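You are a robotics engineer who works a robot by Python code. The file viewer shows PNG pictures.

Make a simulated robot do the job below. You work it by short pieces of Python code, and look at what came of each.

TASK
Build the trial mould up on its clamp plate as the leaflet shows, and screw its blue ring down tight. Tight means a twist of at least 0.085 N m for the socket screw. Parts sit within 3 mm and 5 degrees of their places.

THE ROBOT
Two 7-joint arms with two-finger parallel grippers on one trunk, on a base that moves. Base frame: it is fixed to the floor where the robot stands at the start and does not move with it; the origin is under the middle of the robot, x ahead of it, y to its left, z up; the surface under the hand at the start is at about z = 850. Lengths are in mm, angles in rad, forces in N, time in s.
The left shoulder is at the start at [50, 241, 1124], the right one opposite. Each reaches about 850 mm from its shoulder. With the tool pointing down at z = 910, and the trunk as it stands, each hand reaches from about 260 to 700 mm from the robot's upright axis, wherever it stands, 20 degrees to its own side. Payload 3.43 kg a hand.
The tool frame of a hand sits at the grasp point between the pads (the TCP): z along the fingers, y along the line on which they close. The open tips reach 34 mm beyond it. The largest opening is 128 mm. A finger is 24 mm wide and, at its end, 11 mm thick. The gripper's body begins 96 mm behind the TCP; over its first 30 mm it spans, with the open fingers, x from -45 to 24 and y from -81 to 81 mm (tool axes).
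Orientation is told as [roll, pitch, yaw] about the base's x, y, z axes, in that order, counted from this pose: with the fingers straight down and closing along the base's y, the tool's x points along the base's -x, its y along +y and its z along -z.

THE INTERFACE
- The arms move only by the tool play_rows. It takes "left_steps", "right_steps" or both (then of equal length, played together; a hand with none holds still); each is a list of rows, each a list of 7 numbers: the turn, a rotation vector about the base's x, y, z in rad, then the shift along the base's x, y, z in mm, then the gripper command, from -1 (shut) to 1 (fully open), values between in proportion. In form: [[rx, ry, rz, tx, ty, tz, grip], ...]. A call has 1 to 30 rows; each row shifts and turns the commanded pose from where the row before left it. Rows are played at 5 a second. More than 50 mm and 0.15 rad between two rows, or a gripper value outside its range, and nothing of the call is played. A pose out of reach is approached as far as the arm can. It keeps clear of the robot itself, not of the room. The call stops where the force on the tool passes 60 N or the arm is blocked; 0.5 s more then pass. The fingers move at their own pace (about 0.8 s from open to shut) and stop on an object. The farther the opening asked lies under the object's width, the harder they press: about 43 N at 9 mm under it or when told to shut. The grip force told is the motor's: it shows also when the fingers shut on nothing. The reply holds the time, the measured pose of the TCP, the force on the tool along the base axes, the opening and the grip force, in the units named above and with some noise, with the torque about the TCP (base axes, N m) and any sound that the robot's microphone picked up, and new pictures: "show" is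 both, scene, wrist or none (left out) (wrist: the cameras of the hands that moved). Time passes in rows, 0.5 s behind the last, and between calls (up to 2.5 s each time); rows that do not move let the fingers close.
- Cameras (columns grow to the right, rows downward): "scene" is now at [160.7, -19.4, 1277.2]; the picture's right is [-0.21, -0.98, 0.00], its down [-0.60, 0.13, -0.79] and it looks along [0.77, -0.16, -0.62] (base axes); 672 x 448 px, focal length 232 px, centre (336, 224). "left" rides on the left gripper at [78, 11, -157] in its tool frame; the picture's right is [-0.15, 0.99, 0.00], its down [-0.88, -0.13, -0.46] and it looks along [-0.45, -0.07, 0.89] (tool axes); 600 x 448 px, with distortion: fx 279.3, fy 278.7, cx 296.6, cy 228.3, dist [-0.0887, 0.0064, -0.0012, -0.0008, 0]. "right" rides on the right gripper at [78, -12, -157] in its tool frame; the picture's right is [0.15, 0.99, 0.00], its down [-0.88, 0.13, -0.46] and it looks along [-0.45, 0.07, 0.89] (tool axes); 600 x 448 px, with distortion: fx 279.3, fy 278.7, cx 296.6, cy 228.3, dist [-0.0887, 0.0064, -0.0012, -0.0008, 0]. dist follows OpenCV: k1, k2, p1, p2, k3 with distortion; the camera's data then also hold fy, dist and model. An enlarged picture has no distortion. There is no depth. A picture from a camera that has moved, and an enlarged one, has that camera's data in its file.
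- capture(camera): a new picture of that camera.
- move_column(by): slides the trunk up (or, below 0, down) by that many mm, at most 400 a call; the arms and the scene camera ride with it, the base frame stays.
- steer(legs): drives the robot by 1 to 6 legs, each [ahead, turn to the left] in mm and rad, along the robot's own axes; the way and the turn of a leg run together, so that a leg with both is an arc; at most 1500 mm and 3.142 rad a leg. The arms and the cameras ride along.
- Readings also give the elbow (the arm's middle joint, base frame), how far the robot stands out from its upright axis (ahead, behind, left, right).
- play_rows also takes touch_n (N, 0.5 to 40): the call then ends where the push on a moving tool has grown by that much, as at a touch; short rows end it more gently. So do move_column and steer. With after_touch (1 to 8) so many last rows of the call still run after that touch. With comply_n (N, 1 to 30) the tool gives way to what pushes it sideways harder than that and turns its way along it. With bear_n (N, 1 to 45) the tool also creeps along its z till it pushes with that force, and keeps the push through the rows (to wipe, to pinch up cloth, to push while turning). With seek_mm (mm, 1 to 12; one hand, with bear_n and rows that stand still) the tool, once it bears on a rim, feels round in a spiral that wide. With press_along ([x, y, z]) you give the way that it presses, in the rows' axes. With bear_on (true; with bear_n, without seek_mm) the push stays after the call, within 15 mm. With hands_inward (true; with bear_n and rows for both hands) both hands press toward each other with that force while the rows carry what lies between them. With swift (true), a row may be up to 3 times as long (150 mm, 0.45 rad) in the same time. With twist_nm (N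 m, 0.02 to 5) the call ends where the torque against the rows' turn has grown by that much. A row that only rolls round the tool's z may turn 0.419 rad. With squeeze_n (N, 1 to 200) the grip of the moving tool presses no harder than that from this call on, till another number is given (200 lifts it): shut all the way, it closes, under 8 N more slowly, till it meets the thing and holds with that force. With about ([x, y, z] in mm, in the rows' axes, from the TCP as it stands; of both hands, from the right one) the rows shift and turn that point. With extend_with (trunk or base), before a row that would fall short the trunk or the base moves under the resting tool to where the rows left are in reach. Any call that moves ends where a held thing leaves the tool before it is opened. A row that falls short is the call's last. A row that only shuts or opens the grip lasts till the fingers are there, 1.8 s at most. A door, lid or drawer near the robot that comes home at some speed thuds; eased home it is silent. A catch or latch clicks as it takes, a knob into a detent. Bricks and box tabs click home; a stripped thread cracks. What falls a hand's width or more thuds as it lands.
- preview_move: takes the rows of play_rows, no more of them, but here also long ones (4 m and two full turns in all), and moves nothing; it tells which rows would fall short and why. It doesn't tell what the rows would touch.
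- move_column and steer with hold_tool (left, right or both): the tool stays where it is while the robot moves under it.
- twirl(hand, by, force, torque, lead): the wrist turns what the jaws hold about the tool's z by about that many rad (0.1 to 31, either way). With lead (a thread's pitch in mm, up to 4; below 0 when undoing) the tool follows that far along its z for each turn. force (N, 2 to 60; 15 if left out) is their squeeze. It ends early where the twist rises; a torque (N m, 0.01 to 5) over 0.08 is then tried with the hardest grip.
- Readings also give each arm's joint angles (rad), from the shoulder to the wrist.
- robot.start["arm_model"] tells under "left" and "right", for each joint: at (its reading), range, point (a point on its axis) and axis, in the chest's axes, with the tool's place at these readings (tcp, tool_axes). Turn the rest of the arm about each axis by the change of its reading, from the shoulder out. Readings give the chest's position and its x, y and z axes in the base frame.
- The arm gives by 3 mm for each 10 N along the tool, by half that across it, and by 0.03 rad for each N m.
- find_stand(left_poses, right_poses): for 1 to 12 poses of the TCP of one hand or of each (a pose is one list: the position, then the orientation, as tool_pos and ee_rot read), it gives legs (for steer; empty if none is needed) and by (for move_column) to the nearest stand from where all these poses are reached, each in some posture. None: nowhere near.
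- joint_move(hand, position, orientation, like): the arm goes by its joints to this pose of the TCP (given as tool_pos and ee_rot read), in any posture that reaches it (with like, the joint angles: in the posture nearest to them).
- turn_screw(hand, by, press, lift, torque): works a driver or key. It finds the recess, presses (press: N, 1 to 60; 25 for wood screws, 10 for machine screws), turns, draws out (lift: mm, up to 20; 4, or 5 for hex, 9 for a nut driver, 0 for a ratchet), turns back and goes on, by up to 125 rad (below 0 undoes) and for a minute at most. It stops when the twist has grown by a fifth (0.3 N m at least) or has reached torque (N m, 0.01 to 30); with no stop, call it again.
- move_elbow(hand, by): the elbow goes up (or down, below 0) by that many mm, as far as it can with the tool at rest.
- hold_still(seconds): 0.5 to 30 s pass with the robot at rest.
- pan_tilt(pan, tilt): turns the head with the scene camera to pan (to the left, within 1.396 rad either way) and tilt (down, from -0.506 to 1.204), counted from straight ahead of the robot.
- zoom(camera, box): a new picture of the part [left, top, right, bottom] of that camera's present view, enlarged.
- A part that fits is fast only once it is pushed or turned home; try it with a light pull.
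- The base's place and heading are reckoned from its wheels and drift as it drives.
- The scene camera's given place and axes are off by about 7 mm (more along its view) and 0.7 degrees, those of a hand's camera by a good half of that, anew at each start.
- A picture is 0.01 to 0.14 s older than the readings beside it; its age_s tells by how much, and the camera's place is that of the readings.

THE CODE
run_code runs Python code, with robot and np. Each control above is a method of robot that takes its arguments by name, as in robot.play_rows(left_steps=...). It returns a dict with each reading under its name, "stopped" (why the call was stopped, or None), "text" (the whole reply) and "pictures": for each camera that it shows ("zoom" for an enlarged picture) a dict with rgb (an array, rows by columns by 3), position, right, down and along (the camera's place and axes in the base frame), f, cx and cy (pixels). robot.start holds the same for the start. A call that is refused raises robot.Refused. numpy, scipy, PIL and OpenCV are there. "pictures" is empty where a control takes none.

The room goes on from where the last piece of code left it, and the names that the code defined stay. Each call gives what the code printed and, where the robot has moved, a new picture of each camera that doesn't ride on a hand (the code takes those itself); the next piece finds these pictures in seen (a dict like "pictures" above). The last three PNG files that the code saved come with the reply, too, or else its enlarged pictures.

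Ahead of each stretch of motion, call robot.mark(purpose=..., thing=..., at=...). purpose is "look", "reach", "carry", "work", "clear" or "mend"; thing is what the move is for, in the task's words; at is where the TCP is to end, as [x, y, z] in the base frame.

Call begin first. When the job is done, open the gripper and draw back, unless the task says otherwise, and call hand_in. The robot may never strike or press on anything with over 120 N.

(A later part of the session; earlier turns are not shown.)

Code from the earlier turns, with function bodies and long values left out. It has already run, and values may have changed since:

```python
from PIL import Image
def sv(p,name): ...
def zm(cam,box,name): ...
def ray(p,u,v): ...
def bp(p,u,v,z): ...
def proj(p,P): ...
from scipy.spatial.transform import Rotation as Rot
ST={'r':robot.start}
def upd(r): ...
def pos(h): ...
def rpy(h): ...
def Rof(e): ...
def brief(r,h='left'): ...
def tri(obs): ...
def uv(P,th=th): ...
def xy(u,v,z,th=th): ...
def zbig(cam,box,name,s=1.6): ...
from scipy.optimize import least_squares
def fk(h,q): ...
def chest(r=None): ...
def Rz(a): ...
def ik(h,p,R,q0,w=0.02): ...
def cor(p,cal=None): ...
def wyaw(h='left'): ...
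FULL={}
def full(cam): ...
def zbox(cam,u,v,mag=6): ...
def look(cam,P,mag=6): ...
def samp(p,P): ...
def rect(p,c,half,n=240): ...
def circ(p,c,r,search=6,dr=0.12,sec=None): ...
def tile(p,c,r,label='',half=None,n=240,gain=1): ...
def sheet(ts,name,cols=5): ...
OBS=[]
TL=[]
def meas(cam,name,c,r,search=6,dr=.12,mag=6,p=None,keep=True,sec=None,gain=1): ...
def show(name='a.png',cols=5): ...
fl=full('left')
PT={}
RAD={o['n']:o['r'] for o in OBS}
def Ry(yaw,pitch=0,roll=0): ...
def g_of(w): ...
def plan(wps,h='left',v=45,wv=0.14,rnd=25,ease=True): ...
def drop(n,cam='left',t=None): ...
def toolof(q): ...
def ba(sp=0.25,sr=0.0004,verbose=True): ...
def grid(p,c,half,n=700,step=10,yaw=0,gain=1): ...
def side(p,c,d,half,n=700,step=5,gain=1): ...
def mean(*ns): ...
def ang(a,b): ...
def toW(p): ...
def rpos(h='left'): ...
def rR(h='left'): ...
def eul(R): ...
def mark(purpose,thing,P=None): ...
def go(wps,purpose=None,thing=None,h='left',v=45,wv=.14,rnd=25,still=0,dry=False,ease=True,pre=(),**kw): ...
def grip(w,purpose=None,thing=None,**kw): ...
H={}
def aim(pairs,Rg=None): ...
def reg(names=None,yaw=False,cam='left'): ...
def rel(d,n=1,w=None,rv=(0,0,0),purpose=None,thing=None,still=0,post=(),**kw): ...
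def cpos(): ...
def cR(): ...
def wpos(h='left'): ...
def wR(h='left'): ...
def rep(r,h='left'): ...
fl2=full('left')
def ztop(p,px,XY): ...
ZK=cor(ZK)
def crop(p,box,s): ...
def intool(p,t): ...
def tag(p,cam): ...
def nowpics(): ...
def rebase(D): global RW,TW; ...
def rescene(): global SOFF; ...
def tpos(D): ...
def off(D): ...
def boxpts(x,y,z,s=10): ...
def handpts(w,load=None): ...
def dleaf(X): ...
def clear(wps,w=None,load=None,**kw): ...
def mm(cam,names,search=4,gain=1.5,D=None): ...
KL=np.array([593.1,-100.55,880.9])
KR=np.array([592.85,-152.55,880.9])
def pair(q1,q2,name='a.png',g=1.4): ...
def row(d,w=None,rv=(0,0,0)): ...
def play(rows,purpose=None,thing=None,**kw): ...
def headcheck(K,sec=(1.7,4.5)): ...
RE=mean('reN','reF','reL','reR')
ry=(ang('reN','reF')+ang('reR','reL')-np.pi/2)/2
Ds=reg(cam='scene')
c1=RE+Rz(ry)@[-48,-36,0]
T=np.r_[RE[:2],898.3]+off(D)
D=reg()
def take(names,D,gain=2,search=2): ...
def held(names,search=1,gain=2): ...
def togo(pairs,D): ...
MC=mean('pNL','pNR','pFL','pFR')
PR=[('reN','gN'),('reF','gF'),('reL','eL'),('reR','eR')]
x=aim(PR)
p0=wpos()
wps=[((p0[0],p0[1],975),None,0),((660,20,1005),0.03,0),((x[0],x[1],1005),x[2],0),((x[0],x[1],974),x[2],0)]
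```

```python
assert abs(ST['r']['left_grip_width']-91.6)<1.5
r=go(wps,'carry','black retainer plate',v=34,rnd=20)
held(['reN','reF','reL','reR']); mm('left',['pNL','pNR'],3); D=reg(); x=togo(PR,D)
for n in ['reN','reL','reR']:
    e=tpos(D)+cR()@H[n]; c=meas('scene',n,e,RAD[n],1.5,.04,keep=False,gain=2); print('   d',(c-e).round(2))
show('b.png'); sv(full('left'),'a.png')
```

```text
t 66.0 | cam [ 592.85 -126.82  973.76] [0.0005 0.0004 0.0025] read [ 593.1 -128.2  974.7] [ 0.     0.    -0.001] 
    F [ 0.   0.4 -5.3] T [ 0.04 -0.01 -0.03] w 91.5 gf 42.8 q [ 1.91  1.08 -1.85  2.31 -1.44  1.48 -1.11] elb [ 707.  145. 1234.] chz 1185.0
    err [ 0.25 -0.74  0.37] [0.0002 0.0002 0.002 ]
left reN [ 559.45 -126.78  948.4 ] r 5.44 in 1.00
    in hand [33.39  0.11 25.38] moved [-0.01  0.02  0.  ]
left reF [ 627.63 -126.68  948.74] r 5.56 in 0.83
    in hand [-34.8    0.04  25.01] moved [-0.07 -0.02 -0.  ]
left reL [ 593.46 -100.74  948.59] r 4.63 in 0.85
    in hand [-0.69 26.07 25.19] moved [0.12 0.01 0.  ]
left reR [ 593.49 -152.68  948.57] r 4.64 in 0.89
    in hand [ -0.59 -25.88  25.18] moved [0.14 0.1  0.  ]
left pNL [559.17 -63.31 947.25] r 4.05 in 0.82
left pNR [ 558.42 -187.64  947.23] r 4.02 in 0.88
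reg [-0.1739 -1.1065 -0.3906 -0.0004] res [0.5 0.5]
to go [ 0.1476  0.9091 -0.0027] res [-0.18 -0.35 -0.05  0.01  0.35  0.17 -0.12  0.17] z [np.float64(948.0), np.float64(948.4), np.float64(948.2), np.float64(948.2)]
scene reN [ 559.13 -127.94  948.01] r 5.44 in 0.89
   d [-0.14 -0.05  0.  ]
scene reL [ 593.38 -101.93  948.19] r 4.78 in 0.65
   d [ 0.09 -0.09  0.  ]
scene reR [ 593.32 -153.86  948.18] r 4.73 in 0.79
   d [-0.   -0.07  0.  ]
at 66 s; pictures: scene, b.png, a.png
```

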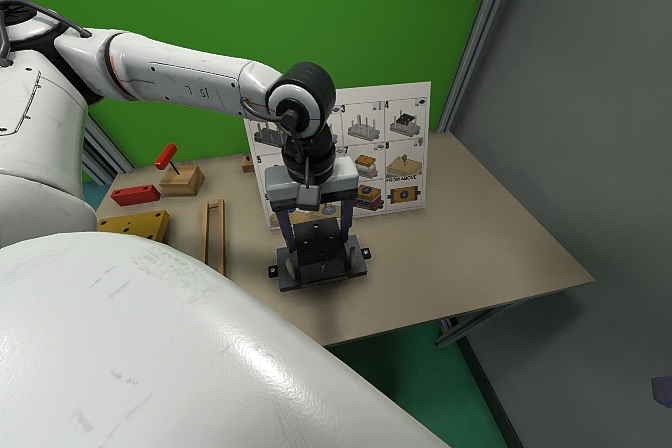

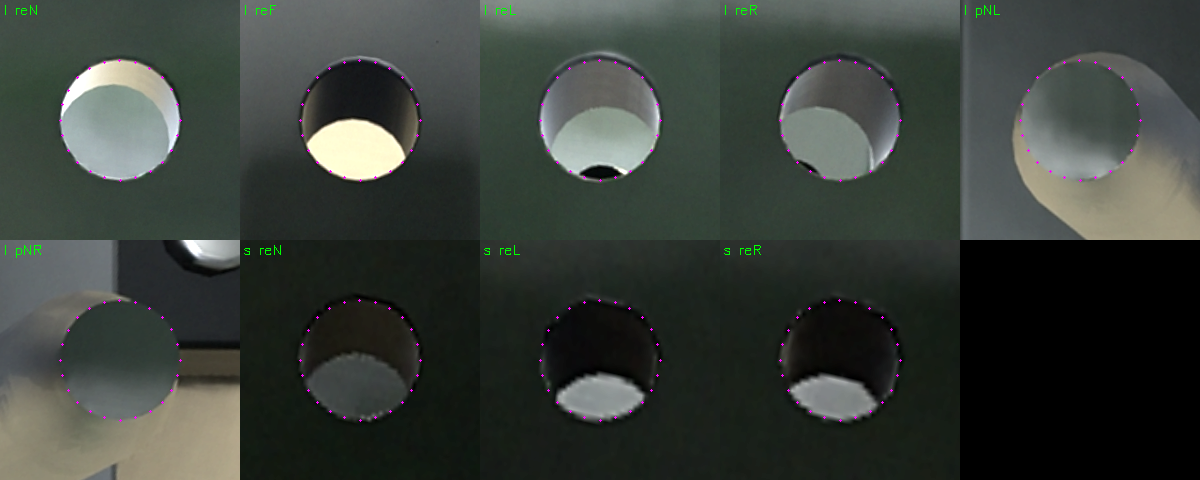

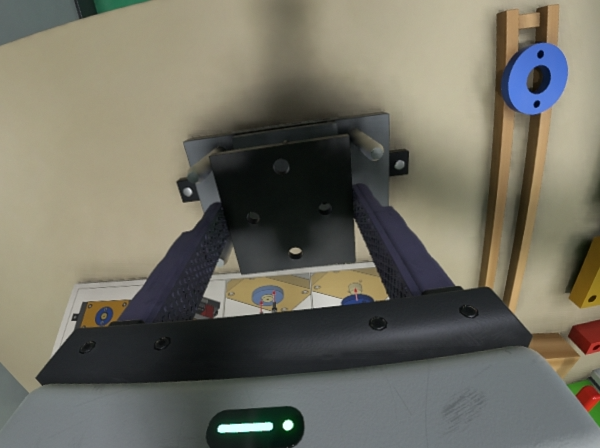

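```python
def down(*steps): return [row([0,0,-s]) for s in steps]
r=play([row([x[0],x[1]+.1,-1.5],rv=(0,0,-0.005))]+down(2,2,2,2,3,5,5,4,3,3,3,5,5,5,3,2,1.2,1.2,1.2,1.2,1.2,1.2),'carry','black retainer plate',touch_n=6)
mm('left',['pNL','pNR'],3); D=reg(); mm('left',['gN','gF','eL','eR'],1.5,D=D); D=reg(['pNL','pNR','gN','gF']); print(tpos(D),'plate top',(tpos(D)+cR()@H['reL'])[2])
show('b.png',6); pair(look('left',MC-[0,0,55],2.5),look('scene',MC-[0,0,55],5))
```

```text
t 70.9 | cam [ 593.79 -127.45  915.33] [ 0.007   0.0025 -0.0038] read [ 593.  -128.5  915.7] [ 0.005  0.001 -0.003] 
    F [-0.3  1.5 -5.2] T [0.02 0.04 0.  ] w 91.5 gf 43.4 q [ 1.8   1.06 -1.95  2.3  -1.6   1.37 -1.1 ] elb [ 710.  141. 1216.] chz 1184.7
    stopped in row 22 (left hand): the force on the tool changed by as much as was asked; the commanded pose now lies on the row's line, as far along as the tool got
left pNL [559.68 -64.49 947.25] r 4.05 in 0.90
left pNR [ 558.66 -189.07  947.23] r 4.02 in 0.94
reg [-0.4618  0.196  -0.5214  0.0002] res [0.2 0.2]
left gN [ 560.06 -126.74  906.71] r 3.02 in 0.89
left gF [ 628.21 -127.19  906.72] r 3.05 in 0.85
left eL [ 593.96 -101.28  934.37] r 2.83 in 0.86
left eR [ 593.89 -153.31  934.37] r 2.82 in 0.89
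reg [-0.465   0.1982 -0.5506  0.0002] res [0.1 0.3 0.2 0.3]
[ 593.3225 -127.2557  914.7765] plate top 889.770490142345
at 71 s; pictures: scene, b.png, a.png
```

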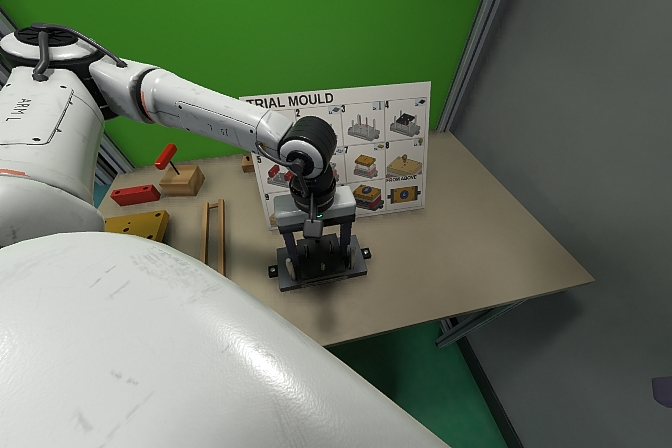

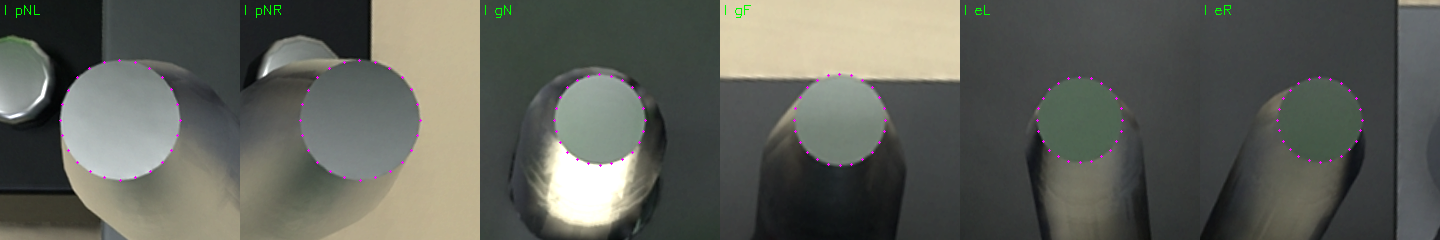

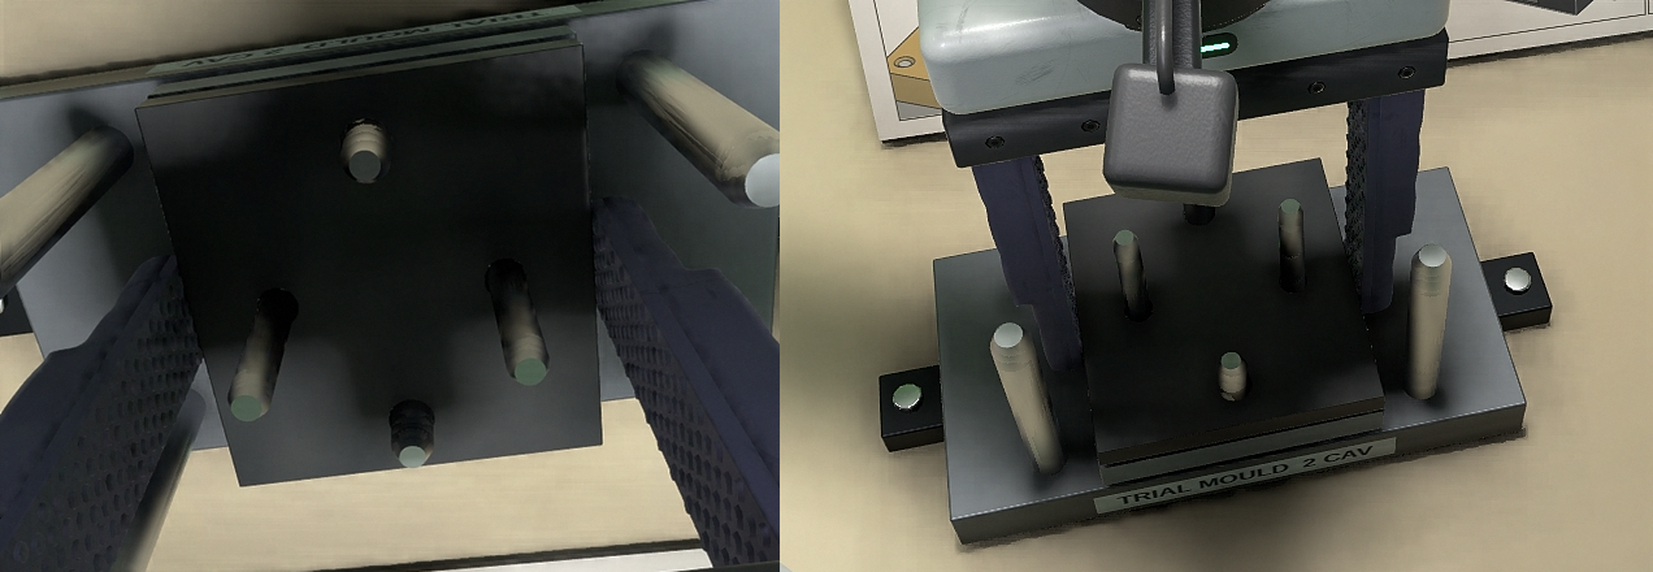

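```python
r=grip(104,'clear','black retainer plate')
R2=mean('r2R','r2L'); y2=ang('r2R','r2L')-np.pi/2; print(R2,y2)
print('keyblock',[bp(cor(ZK),(u-900)/1.5,v/1.5,899.4).round(1) for u,v in [(1470,88),(1076,41),(982,400)]])
sheet([grid(fl2,R2,100,yaw=y2),grid(fl2,R2+[0,0,10],100,yaw=y2)],'a.png',2)
p0=wpos()
wps=[((p0[0],p0[1],1000),None,104),((660,90,1025),1.4,106),((810,320,1010),2.8,106),((R2[0],R2[1],975),np.pi+y2,106),((R2[0],R2[1],934),np.pi+y2,106)]
clear(wps); go(wps,dry=True)
```

```text
t 71.7 | cam [ 593.42 -126.2   915.46] [ 0.0034  0.0013 -0.0023] read [ 593.3 -127.4  916.8] [ 0.005  0.001 -0.003] 
    F [ 0.9  0.6 -0.4] T [-0.01 -0.01  0.01] w 103.8 gf 0.1 q [ 1.8   1.06 -1.95  2.3  -1.6   1.37 -1.1 ] elb [ 710.  141. 1216.] chz 1184.8
    left_mean force: [-0.29, 0.22, -1.85]
[908.6319 339.688  888.6511] 0.017486772983224874
keyblock [array([905.9, 264.9, 899.4]), array([889.3, 187.4, 899.4]), array([967.1, 171.7, 899.4])]
leaflet [  74.  361.  641.   28. 1018.] wall 67.0
27 rows: every row is in reach
at 72 s; pictures: scene, a.png
```

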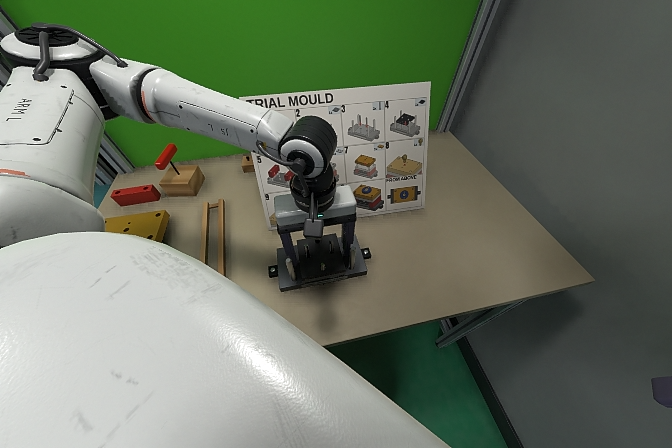

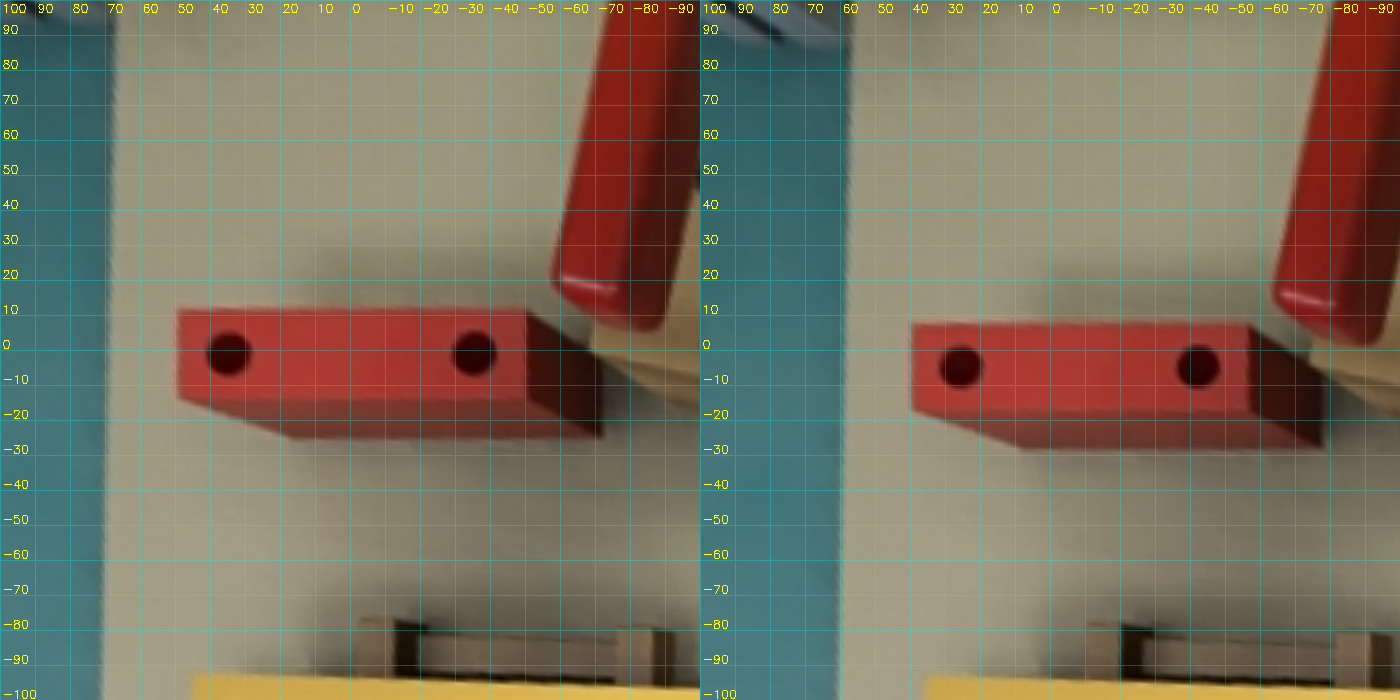

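```python
wps=[((p0[0],p0[1],1000),None,104),((660,90,1025),1.4,110),((810,320,1010),2.8,110),((R2[0],R2[1],975),np.pi+y2,110),((R2[0],R2[1],936),np.pi+y2,110)]
r=go(wps,'reach','red spacer',wv=0.145)
RAD['r2R']=RAD['r2L']=6.48
mm('left',['r2R','r2L'],5); D=reg(); print(tpos(D),R2)
show('b.png'); sv(full('left'),'a.png')
```

```text
t 77.5 | cam [910.28 338.44 934.07] [-0.0042 -0.0079 -3.1205] read [910.  338.8 934.9] [-0.003 -0.008 -3.121] 
    F [0.6 0.3 0.2] T [0.03 0.01 0.  ] w 109.5 gf 0.0 q [ 1.37  1.74 -1.5   0.92 -1.47  1.5   0.02] elb [ 612.  321. 1192.] chz 1185.1
    err [ 1.44 -0.98 -1.39] [0.0035 0.008  0.0034]
left r2R [914.5  302.84 888.65] r 6.91 in 0.49
left r2L [913.03 369.76 888.65] r 6.65 in 0.44
reg [-1.5188  2.8131  9.2485 -0.0004] res [0.9 0.8]
[908.7632 341.2578 943.3182] [908.6319 339.688  888.6511]
at 77 s; pictures: scene, b.png, a.png
```

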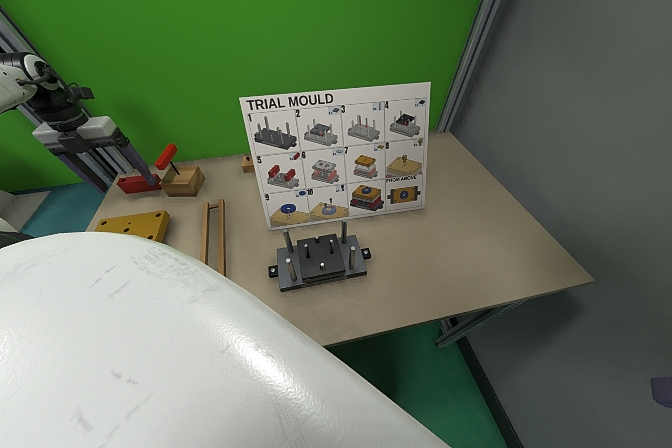

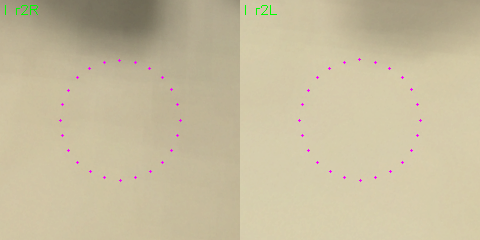

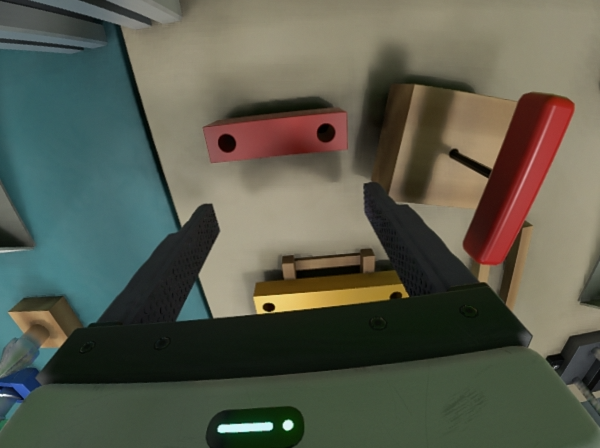

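```python
drop('r2R'); drop('r2L')
f=full('left')
print('r2',bp(f,326,133,888.6),bp(f,227,143,888.6),'keyhole',bp(f,454,154,899.4),'caFL',bp(f,269,307,885.5),PT['caFL'])
print(f['p0'],f['along'],f['age_s'])
s=full('scene'); print(s['p0'],FULL[('scene',70.9)]['p0'],s['along'],FULL[('scene',70.9)]['along'])
for t in (31.3,60.4,66.0,70.9,77.5):
    q=cor(FULL[('scene',t)]); print(t,q['p0'],proj(q,[PT['pNL'],PT['r2R']]).round(1).tolist())
print(ST['r']['text'])
Image.fromarray(np.vstack([crop(FULL[('scene',70.9)],(20,100,420,310),3),crop(s,(20,100,420,310),3)])).save('a.png')
```

```text
r2 [958.5818 306.5796 888.6   ] [960.0978 376.5749 888.6   ] keyhole [937.4055 218.9477 899.4   ] caFL [801.0592 372.8141 885.5   ] [801.4135 373.531  885.5848]
[ 989.3613  328.0508 1090.4   ] [-0.4643  0.0512 -0.8842] 0.041
[ 320.4351 -110.6733 1317.1054] [ 320.7507 -110.6539 1316.0054] [ 0.6102 -0.1305 -0.7814] [ 0.61   -0.1306 -0.7815]
31.3 [ 320.4351 -110.6733 1315.3054] [[288.0, 260.0], [145.6, 188.0]]
60.4 [ 320.3977 -110.5806 1316.1054] [[288.1, 260.2], [145.8, 188.2]]
66.0 [ 320.6953 -110.784  1316.3054] [[288.0, 260.3], [145.7, 188.3]]
70.9 [ 320.7507 -110.6539 1316.0054] [[288.0, 260.2], [145.7, 188.2]]
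77.5 [ 320.4351 -110.6733 1317.1054] [[288.1, 260.4], [146.0, 188.5]]
t: 77.5
left_tool_pos: [970.6, -25.1, 934.9]
left_ee_rot: [-0.003, -0.008, 2.779]
left_wrist_force: [0.7, 0.0, 0.2]
left_ft_torque: [0.03, 0.0, 0.0]
left_grip_width: 109.5
left_finger_force: 0.0
left_joint angles: [1.374, 1.744, -1.504, 0.923, -1.47, 1.497, 0.021]
left_elbow: [688.1, 69.8, 1191.9]
right_tool_pos: [23.0, -527.4, 1060.1]
right_ee_rot: [0.003, -0.003, -1.211]
right_wrist_force: [-0.8, -0.1, -0.4]
right_ft_torque: [0.0, 0.01, -0.01]
right_grip_width: 128.1
right_finger_force: 0.0
right_joint angles: [-0.269, 2.269, 0.431, 2.201, 2.178, -1.25, 0.78]
right_elbow: [-232.9, -392.4, 1378.8]
left joints allow a turn about the tool's z of: [2.967, -2.967]
trunk travel left (down, up): [-355.0, 46.0]
robot x, y, heading: [168.6, -111.0, -1.213]
stands out: [387.0, 280.0, 855.0, 547.0]
chest position: [166.8, -110.8, 1185.1]
chest axes: [[0.353, -0.9356, -0.0001], [0.9356, 0.353, 0.0], [0.0001, -0.0001, 1.0]]
head pan, tilt: [0.6, 0.899]
at 77 s; pictures: a.png
```

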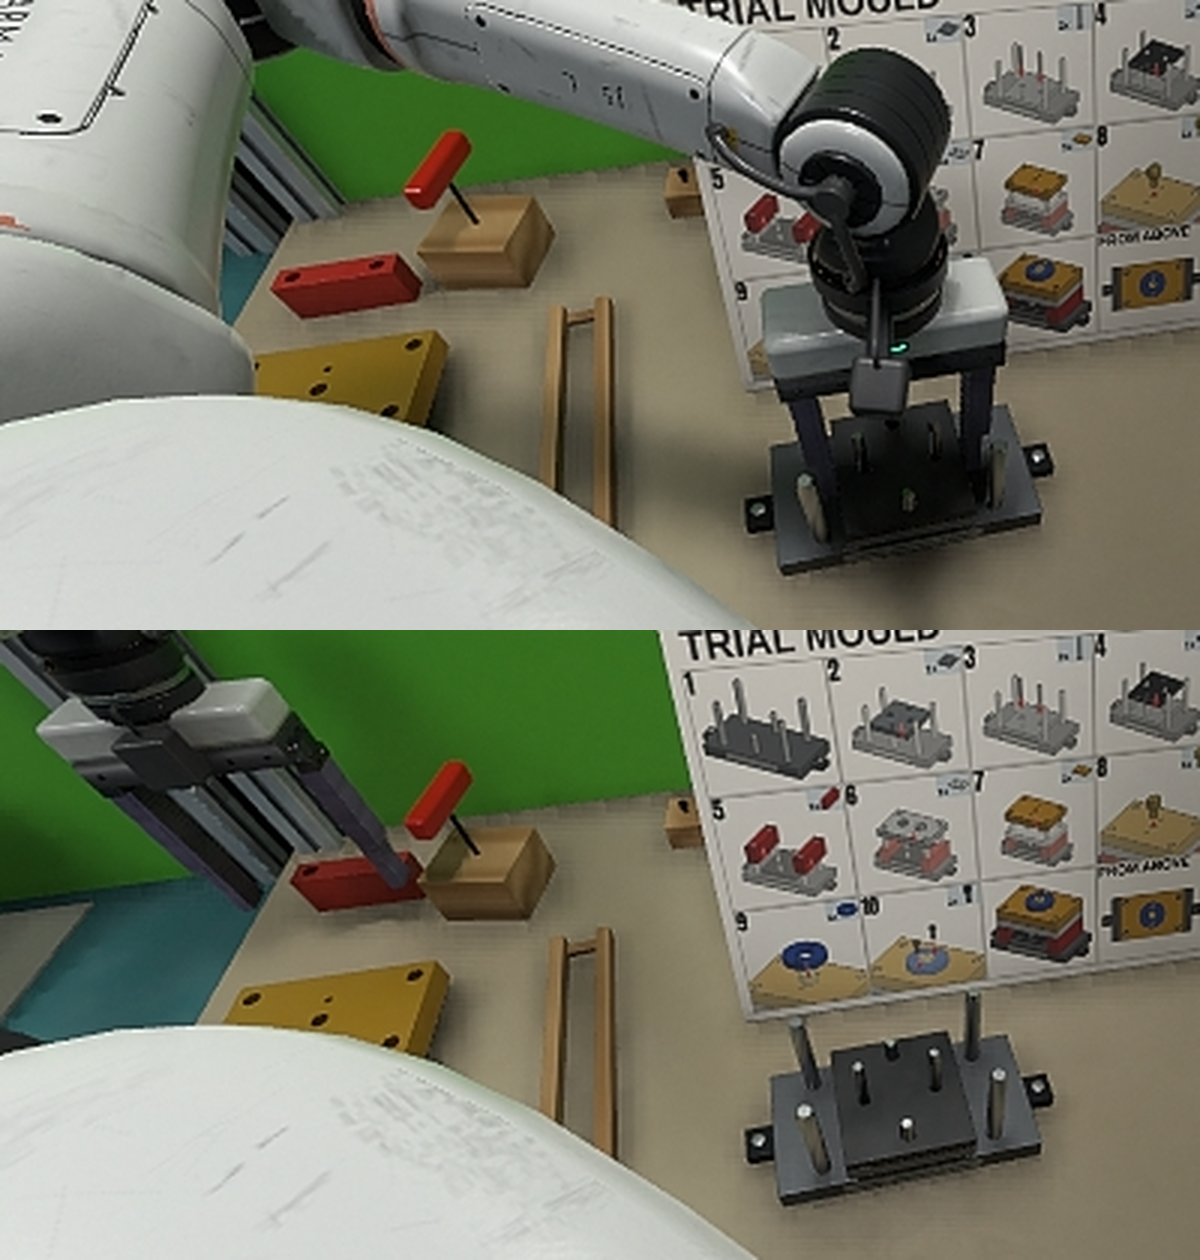

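```python
OBS[:]=[o for o in OBS if not(o['n'] in('eL','eR'))]
mm('left',['caFL'],3); 
for n,px in (('s2R',(326,133)),('s2L',(227,143))): RAD[n]=6.48; PT[n]=meas('left',n,bp(f,*px,888.65),6.48,2,.05,keep=False)
print(np.linalg.norm(PT['s2R']-PT['s2L']))
meas('scene','s2L',PT['s2L'],6.48,3,.05,keep=False)
show('b.png')
print('post',bp(f,122,22,849.5),bp(f,180,20,849.5))
ZK2=zbox('left',500,178,2.4); sv(ZK2,'a.png')
S2c=mean('s2R','s2L'); y2=ang('s2R','s2L')-np.pi/2; print(S2c,y2)
Rg=Ry(np.pi+y2,0.08); tip=np.r_[S2c[:2],872.5]; T=tip-Rg@[0,0,34]+Rg@[0,0,8]*[1,1,0]+(wpos()-cpos()); print(T)
wps=[(T+[0,0,32],Rg,112),(T,Rg,112)]
clear(wps); go(wps,dry=True)
```

```text
left caFL [800.61 372.91 885.58] r 6.32 in 1.00
left s2R [958.35 306.56 888.65] r 6.61 in 0.94
left s2L [959.7  376.68 888.65] r 6.62 in 0.89
70.13511149211199
scene s2L [960.88 377.23 888.65] r 6.35 in 0.68
post [1053.9458  446.7357  849.5   ] [1047.1982  402.4368  849.5   ]
[959.0272 341.6239 888.65  ] -0.01928026804095051
[956.7442 341.9265 906.9309]
leaflet [288.  61. 915. 339. 935.] wall 31.0
3 rows: every row is in reach
at 77 s; pictures: scene, b.png, a.png
```

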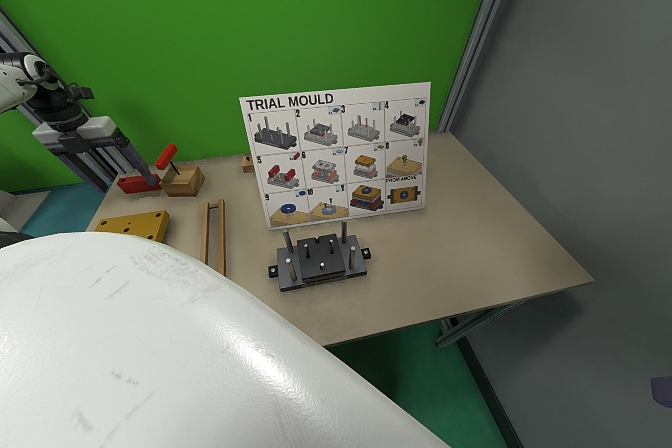

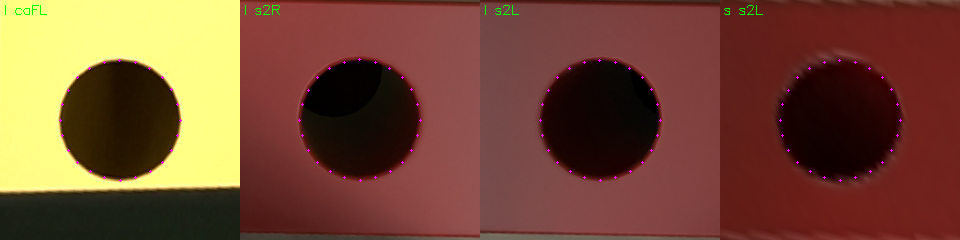

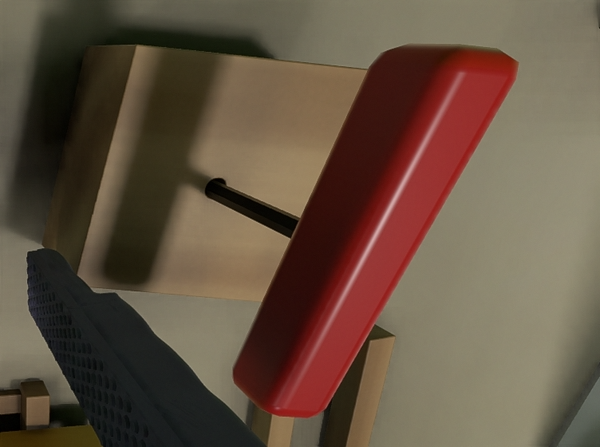

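```python
r=go(wps,'reach','red spacer',v=20,rnd=10)
def mk(names,search=4,gain=1.5,D=None):
    mm('left',names,search,gain,D); D=reg(names)
    for n in names: drop(n)
    return D
D=mk(['s2R','s2L']); print(tpos(D),cR().T@(S2c-tpos(D)))
show('b.png'); sv(full('left'),'a.png')
```

```text
t 78.9 | cam [955.34 342.4  906.62] [-0.0016  0.0846  3.1201] read [956.  342.2 906.6] [-0.002  0.084  3.12 ] 
    F [-0.8 -0.5  0.4] T [0.04 0.01 0.03] w 112.5 gf 0.1 q [ 1.3   1.6  -1.56  0.68 -1.36  1.34 -0.14] elb [ 647.  287. 1182.] chz 1185.1
    err [-1.01  0.33 -0.32] [ 0.0017 -0.0043 -0.002 ]
left s2R [957.45 306.99 888.65] r 6.62 in 0.90
left s2L [958.88 377.22 888.65] r 6.64 in 1.00
reg [ 0.7537 -0.4504 -0.2926  0.0001] res [0.3 0.2]
[956.0893 341.9494 906.3288] [ 1.4394  0.291  17.864 ]
at 79 s; pictures: scene, b.png, a.png
```

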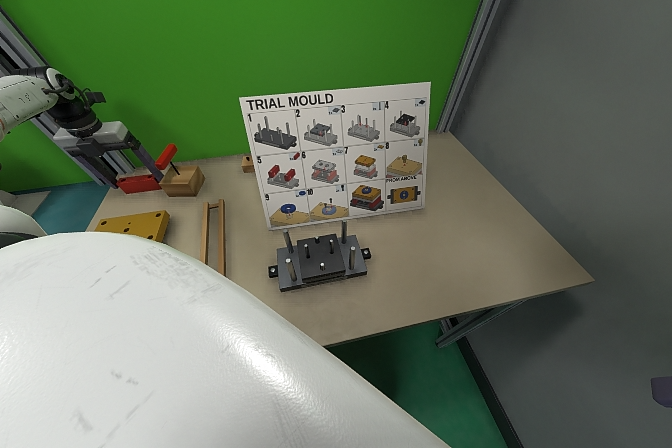

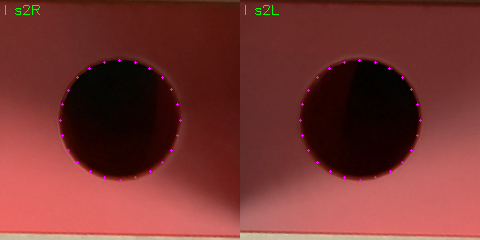

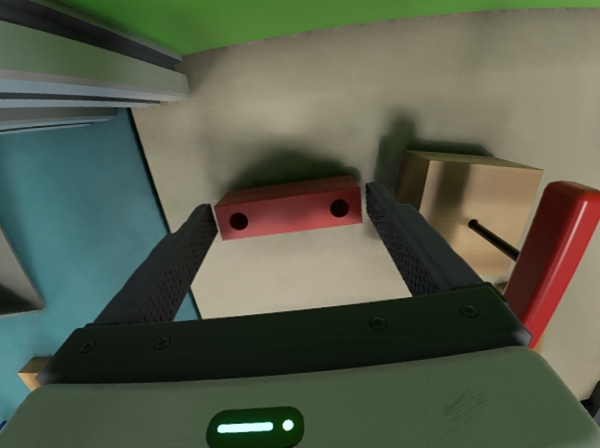

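```python
r=grip(0,'reach','red spacer')
take(['s2R','s2L'],D); Rg=wR(); TL.clear()
def aim(pairs,Rg,d0):
    """tool x,y and turn (from the grasp attitude Rg) that lay the held features over their targets"""
    f=lambda x:np.concatenate([(Rz(x[2])@Rg@H[a])[:2]+x[:2]-np.array(PT[b] if isinstance(b,str) else b)[:2] for a,b in pairs])
    s=least_squares(f,[*MC[:2],d0]); print('aim',s.x,'res',s.fun.round(2)); return s.x
PR=[('s2L','pFR'),('s2R','pNR')]; x=aim(PR,Rg,-1.57); p0=wpos()
wps=[((p0[0],p0[1],950),Rg,0),((850,330,985),Rz(-.3)@Rg,0),((700,170,1028),Rz(-.9)@Rg,0),((x[0],x[1],1028),Rz(x[2])@Rg,0),((x[0],x[1],1010.5),Rz(x[2])@Rg,0)]
clear(wps,100,((-16,16),(-50,50),(18,58))); go(wps,dry=True); sv(full('left'),'a.png')
```

```text
t 79.9 | cam [955.25 342.75 906.51] [-0.0008  0.0847  3.1204] read [955.8 342.6 906.6] [-0.002  0.084  3.12 ] 
    F [ 0.4  0.5 -1.2] T [-0.03 -0.04 -0.01] w 99.9 gf 42.6 q [ 1.3   1.6  -1.56  0.68 -1.35  1.34 -0.14] elb [ 647.  287. 1182.] chz 1185.1
    left_mean force: [-0.09, 0.08, 0.39]
left s2R [957.75 307.64 888.94] r 6.61 in 0.97
    [ 1.75 35.06 17.75]
left s2L [959.16 377.75 888.94] r 6.64 in 0.93
    [  1.68 -35.06  17.8 ]
aim [ 593.094  -185.6036   -1.5577] res [ 0.02 -0.   -0.02  0.  ]
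leaflet [  71.  355.  649.    2. 1028.] wall 33.0
19 rows: every row is in reach
at 80 s; pictures: scene, a.png
```

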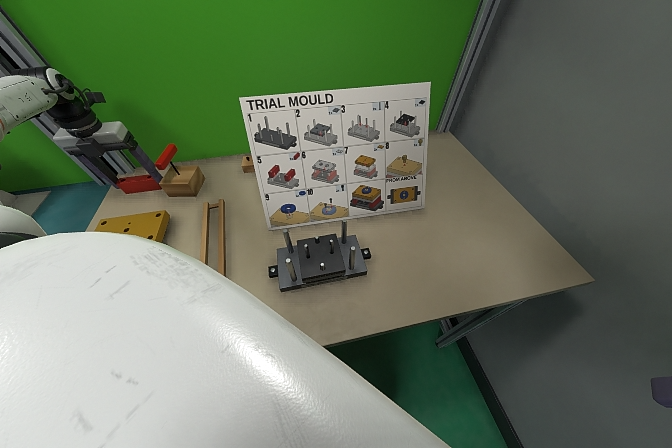

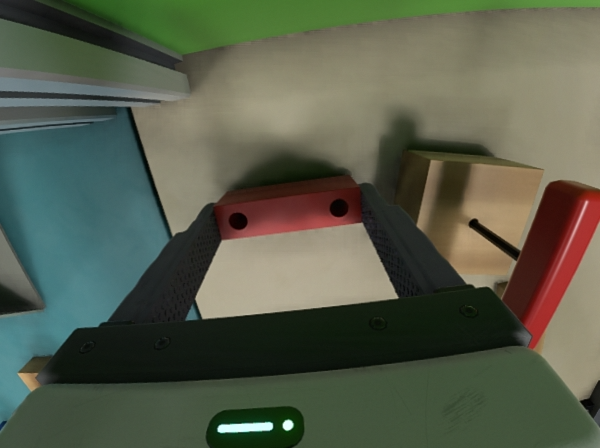

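```python
r=go(wps,'carry','red spacer',v=40,rnd=20)
held(['s2R','s2L'],gain=1.3); show('b.png'); sv(full('left'),'a.png')
pair(look('left',mean('pNR','pFR'),3),look('scene',mean('pNR','pFR')+[0,0,15],6),'c.png')
```

```text
t 84.6 | cam [ 593.08 -184.5  1011.47] [-0.0016  0.087   1.565 ] read [ 592.7 -184.2 1012. ] [-0.     0.085  1.561] 
    F [-0.3  1.2 -7.2] T [ 0.02 -0.   -0.01] w 99.9 gf 42.7 q [ 1.45  0.93 -1.21  2.18 -1.52  1.75  0.49] elb [ 715.   97. 1169.] chz 1185.9
    err [-0.25  1.3   1.31] [-0.0017  0.0006  0.0005]
left s2R [ 558.16 -187.58  993.88] r 6.54 in 0.69
    in hand [ 1.74 34.94 17.75] moved [-0.01 -0.12 -0.  ]
left s2L [ 628.12 -187.94  993.94] r 6.61 in 0.90
    in hand [  1.69 -35.02  17.8 ] moved [0.02 0.03 0.  ]
at 85 s; pictures: scene, b.png, a.png, c.png
```

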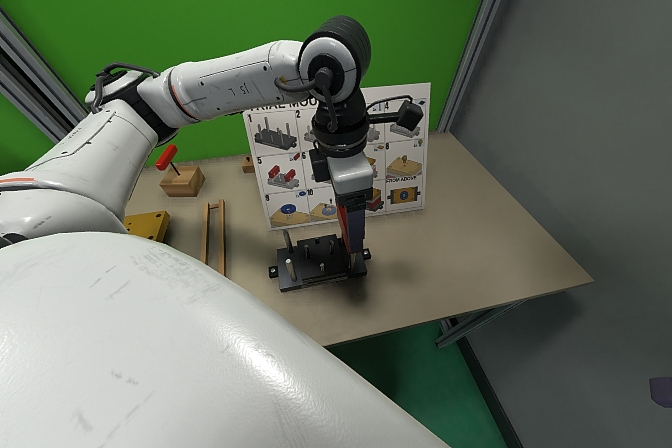

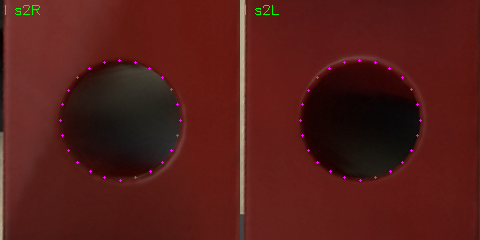

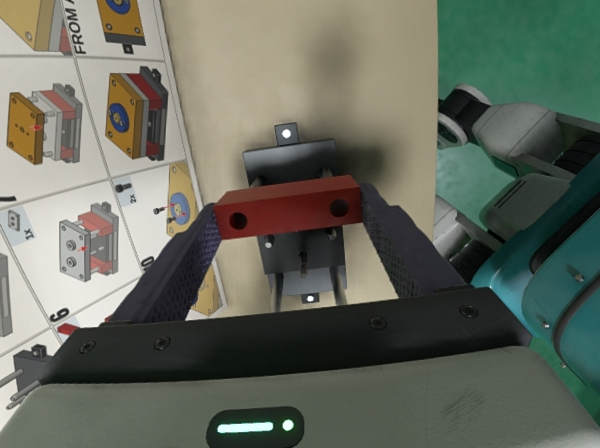

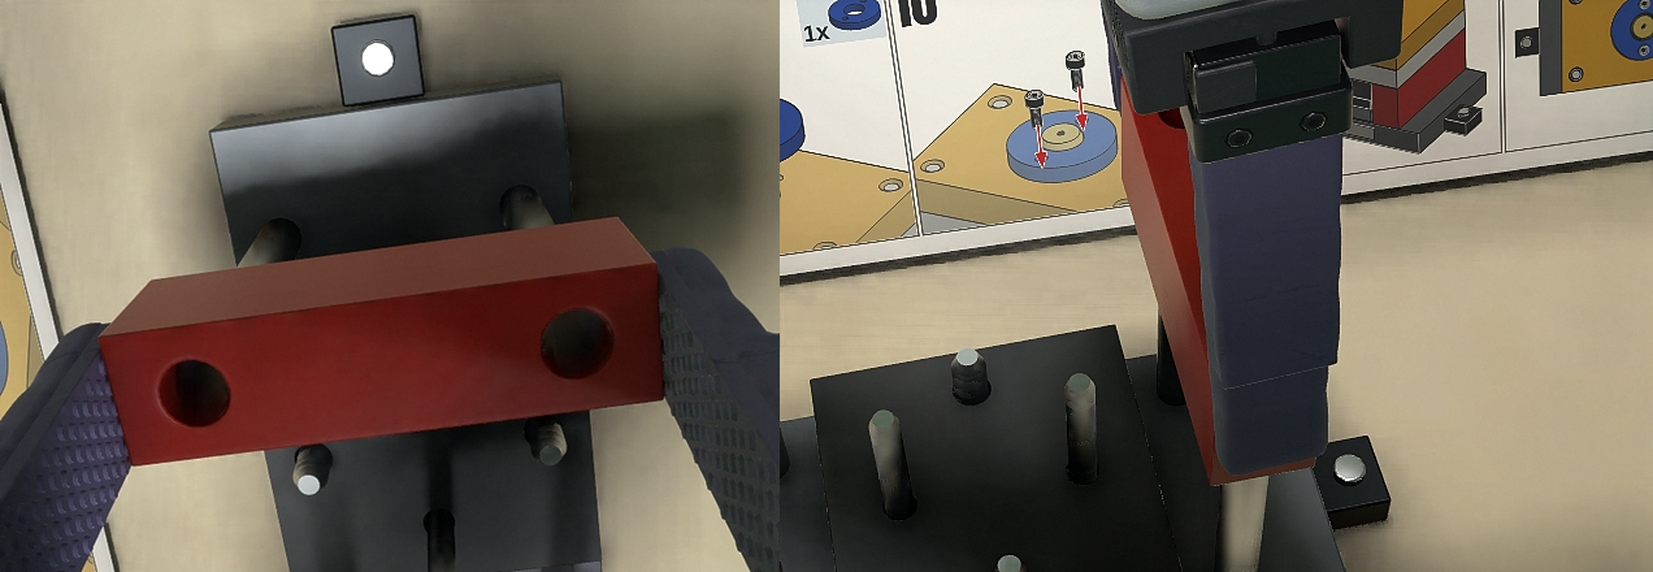

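```python
mm('left',['gN','gF','eL'],3); D=reg()
f=full('left')
for n,px in (('bR',(287,134)),('bL',(310,298))):
    X,e=tri([(f,*px),(full('scene'),*{'bR':(366.5,252.5),'bL':(273,271)}[n])]); print(X,e)
    PT[n]=meas('left',n,X,4.5,3,.2); RAD[n]=OBS[-1]['r']; meas('scene',n,X,RAD[n],3,.15)
mm('scene',['pNL','pFL','gN','gF','eL','eR'],2); Ds=reg(['pNL','pFL','gN','gF'],cam='scene')
show('b.png',7)
x=togo(PR,D); print(Rot.from_matrix(wR()@Rg.T).as_matrix()[:,2])
```

```text
left gN [ 558.85 -125.73  906.19] r 3.03 in 0.92
left gF [ 627.14 -126.18  906.2 ] r 3.08 in 1.00
left eL [ 592.9  -100.11  933.84] r 2.81 in 0.94
reg [ 0.5701 -0.4641 -0.7702  0.0001] res [0.8 0.6 1.5]
[ 591.6035 -233.614   864.2768] [0.56, 0.56]
left bR [ 592.32 -233.45  864.28] r 4.07 in 0.86
scene bR [ 592.03 -233.54  864.28] r 4.75 in 0.67
[593.7916 -19.2789 861.264 ] [0.51, 0.51]
left bL [593.6  -17.41 861.26] r 4.34 in 0.76
scene bL [595.56 -19.25 861.26] r 4.55 in 0.74
scene pNL [558.98 -64.61 947.25] r 4.08 in 1.00
scene pFL [629.09 -65.05 947.26] r 4.04 in 0.82
scene gN [ 559.58 -126.6   906.19] r 3.12 in 0.97
scene gF [ 627.65 -127.11  906.2 ] r 3.06 in 0.81
scene eL [ 593.44 -101.1   933.84] r 2.85 in 0.83
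scene eR [ 593.46 -153.16  933.84] r 2.87 in 0.85
reg [ 0.03    0.0825 -0.0241 -0.    ] res [0.1 0.1 0.  0.1]
to go [-0.6106 -0.5859 -0.0021] res [-0.06  0.    0.06 -0.  ] z [np.float64(993.2), np.float64(993.1)]
[0.0006 0.0017 1.    ]
at 85 s; pictures: b.png
```

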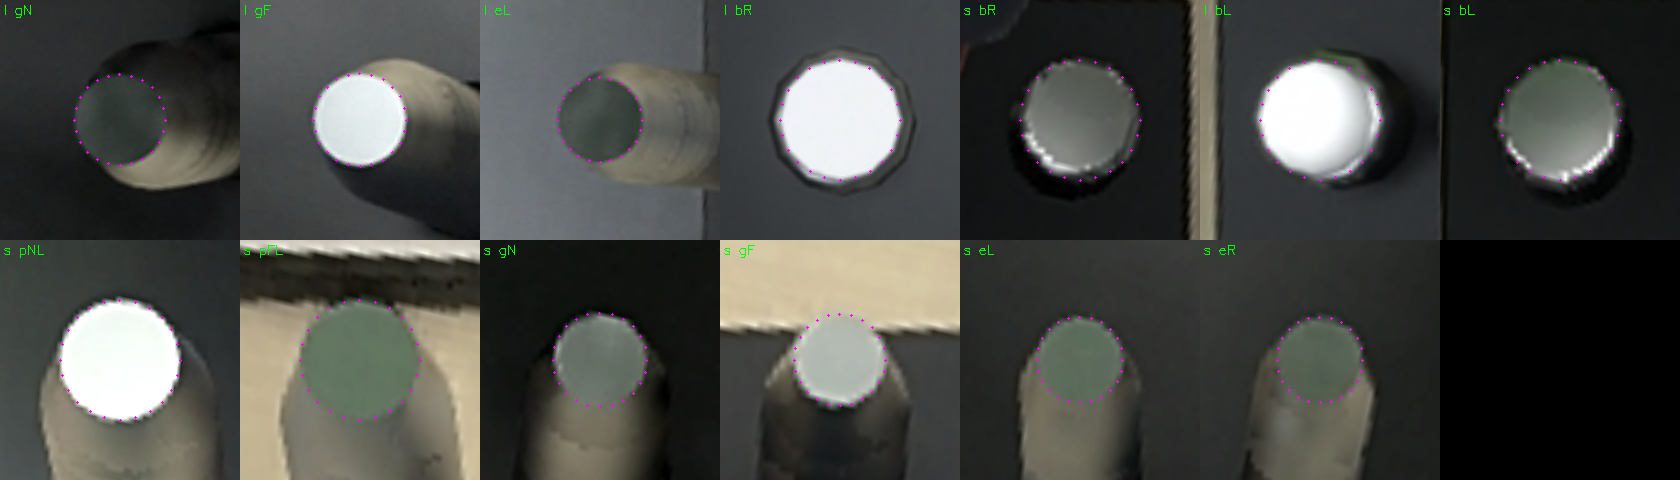

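```python
for n in ('bR','bL'): drop(n); drop(n,'scene')
r=play([row([x[0],x[1],-2],rv=(0,0,x[2]))]+down(2.5,2.5,2.5,2.5,*[5]*13,3,2,1.2,1.2,1.2,1.2,1.2),'carry','red spacer',touch_n=8)
mm('left',['pNR','pFR'],3); D=reg(); print(tpos(D),'top',(tpos(D)+cR()@H['s2L'])[2])
show('b.png'); pair(look('left',mean('pNR','pFR')-[0,0,40],2.5),look('scene',MC-[0,0,55],5))
```

```text
t 90.4 | cam [ 593.66 -186.23  926.05] [0.0001 0.0854 1.557 ] read [ 593.4 -185.9  927.1] [0.    0.085 1.555] 
    F [ 0.3  1.7 -5. ] T [0.05 0.07 0.06] w 99.9 gf 43.5 q [ 1.27  0.95 -1.32  2.2  -1.75  1.6   0.46] elb [ 713.  110. 1135.] chz 1185.8
    stopped in row 25 (left hand): the force on the tool changed by as much as was asked; the commanded pose now lies on the row's line, as far along as the tool got
left pNR [ 558.77 -188.95  947.23] r 4.04 in 0.85
left pFR [ 629.08 -189.53  947.25] r 4.01 in 0.88
reg [-0.7845  0.6261 -0.4334  0.0002] res [0.2 0.3]
[ 592.8794 -185.6086  925.6215] top 908.027263957899
at 90 s; pictures: scene, b.png, a.png
```

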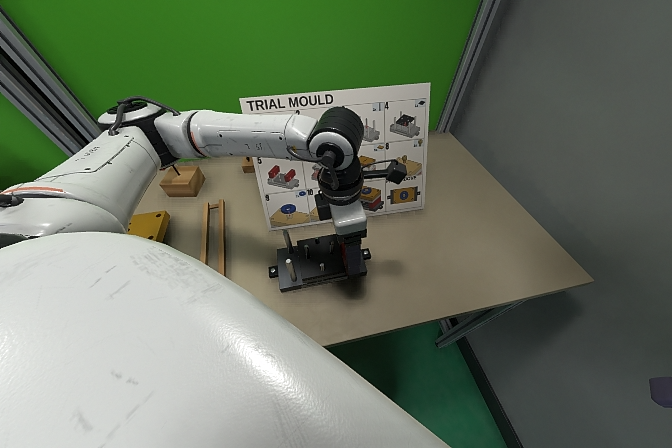

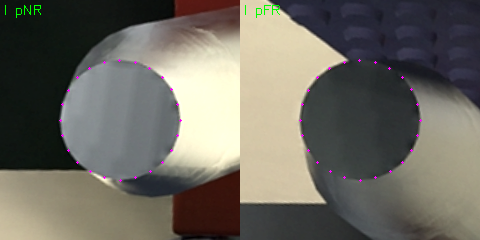

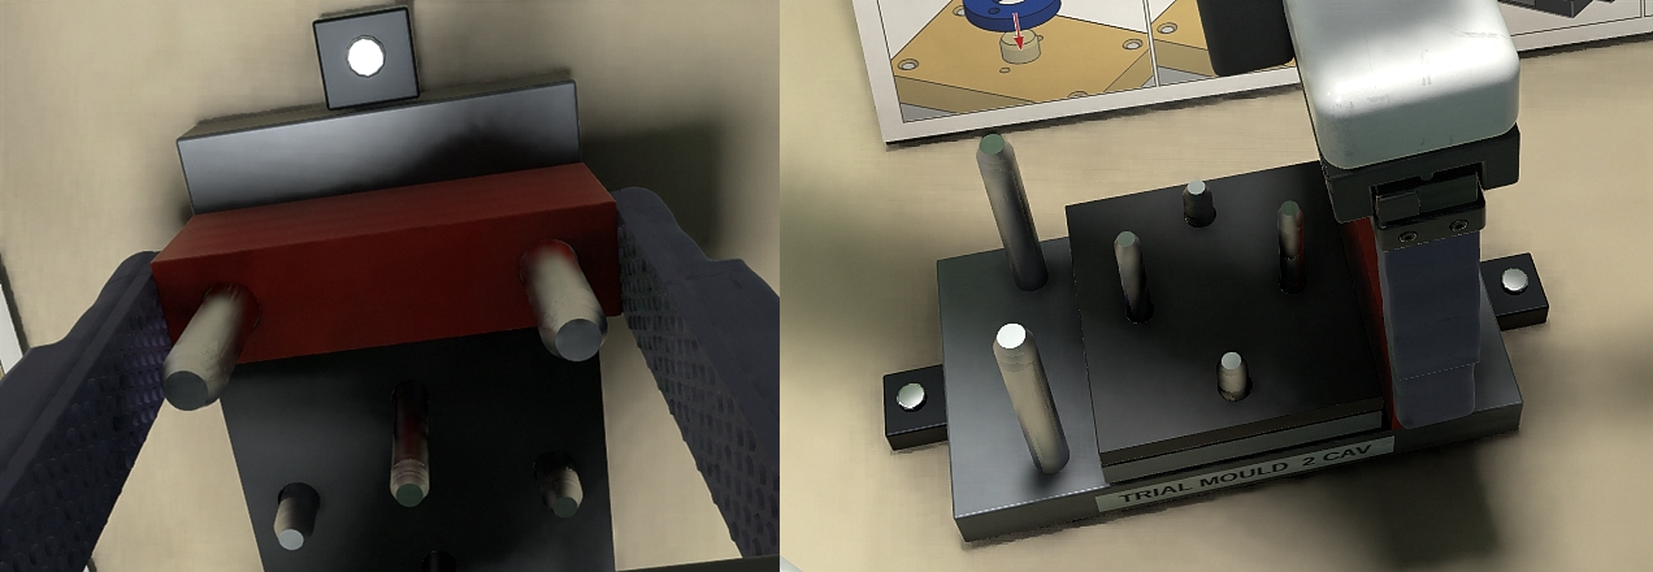

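```python
r=grip(112,'clear','red spacer')
p0=wpos()
r=go([((p0[0],p0[1],965),None,112),((p0[0],p0[1],1008),1.57,114)],'clear','red spacer',rnd=10)
print(bp(cor(fl),717/2,20/2,888.6))
mark('reach','second red spacer',[595,100,1008])
r=upd(robot.steer(legs=[[0,0.68]])); rep(r); print(r['robot x, y, heading'],r['chest position'])
sv(full('left'),'a.png')
```

```text
t 91.1 | cam [ 593.76 -186.51  926.29] [-0.0002  0.0865  1.5569] read [ 593.5 -186.2  927.4] [0.    0.085 1.555] 
    F [ 0.4 -0.6  0.6] T [-0.05 -0.    0.01] w 111.8 gf 0.0 q [ 1.27  0.95 -1.32  2.2  -1.75  1.6   0.46] elb [ 713.  110. 1135.] chz 1185.9
    left_mean force: [-0.11, 0.79, -1.8]
t 92.3 | cam [ 592.03 -184.56 1007.07] [0.0003 0.0003 1.5693] read [ 592.7 -184.1 1007.7] [0.001 0.    1.571] 
    F [ 1.1 -0.2 -0.3] T [-0.01  0.01  0.  ] w 114.7 gf 0.1 q [ 1.47  0.87 -1.26  2.13 -1.5   1.8   0.51] elb [ 717.   77. 1174.] chz 1190.0
    err [-1.17  2.07 -0.52] [-0.0001  0.0007  0.0002]
[488.7015 274.0931 888.6   ]
t 94.6 | cam [ 594.23   96.13 1006.99] [0.0014 0.0038 2.2489] read [ 595.7   95.8 1007.1] [0.002 0.004 2.247] 
    F [-0.4 -0.5 -0.4] T [ 0.04 -0.01 -0.02] w 114.7 gf 0.1 q [ 1.47  0.87 -1.26  2.13 -1.5   1.8   0.51] elb [ 528.  382. 1172.] chz 1190.0
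[168.5, -108.0, -0.536] [165.6, -110.6, 1190.0]
at 95 s; pictures: scene, a.png
```

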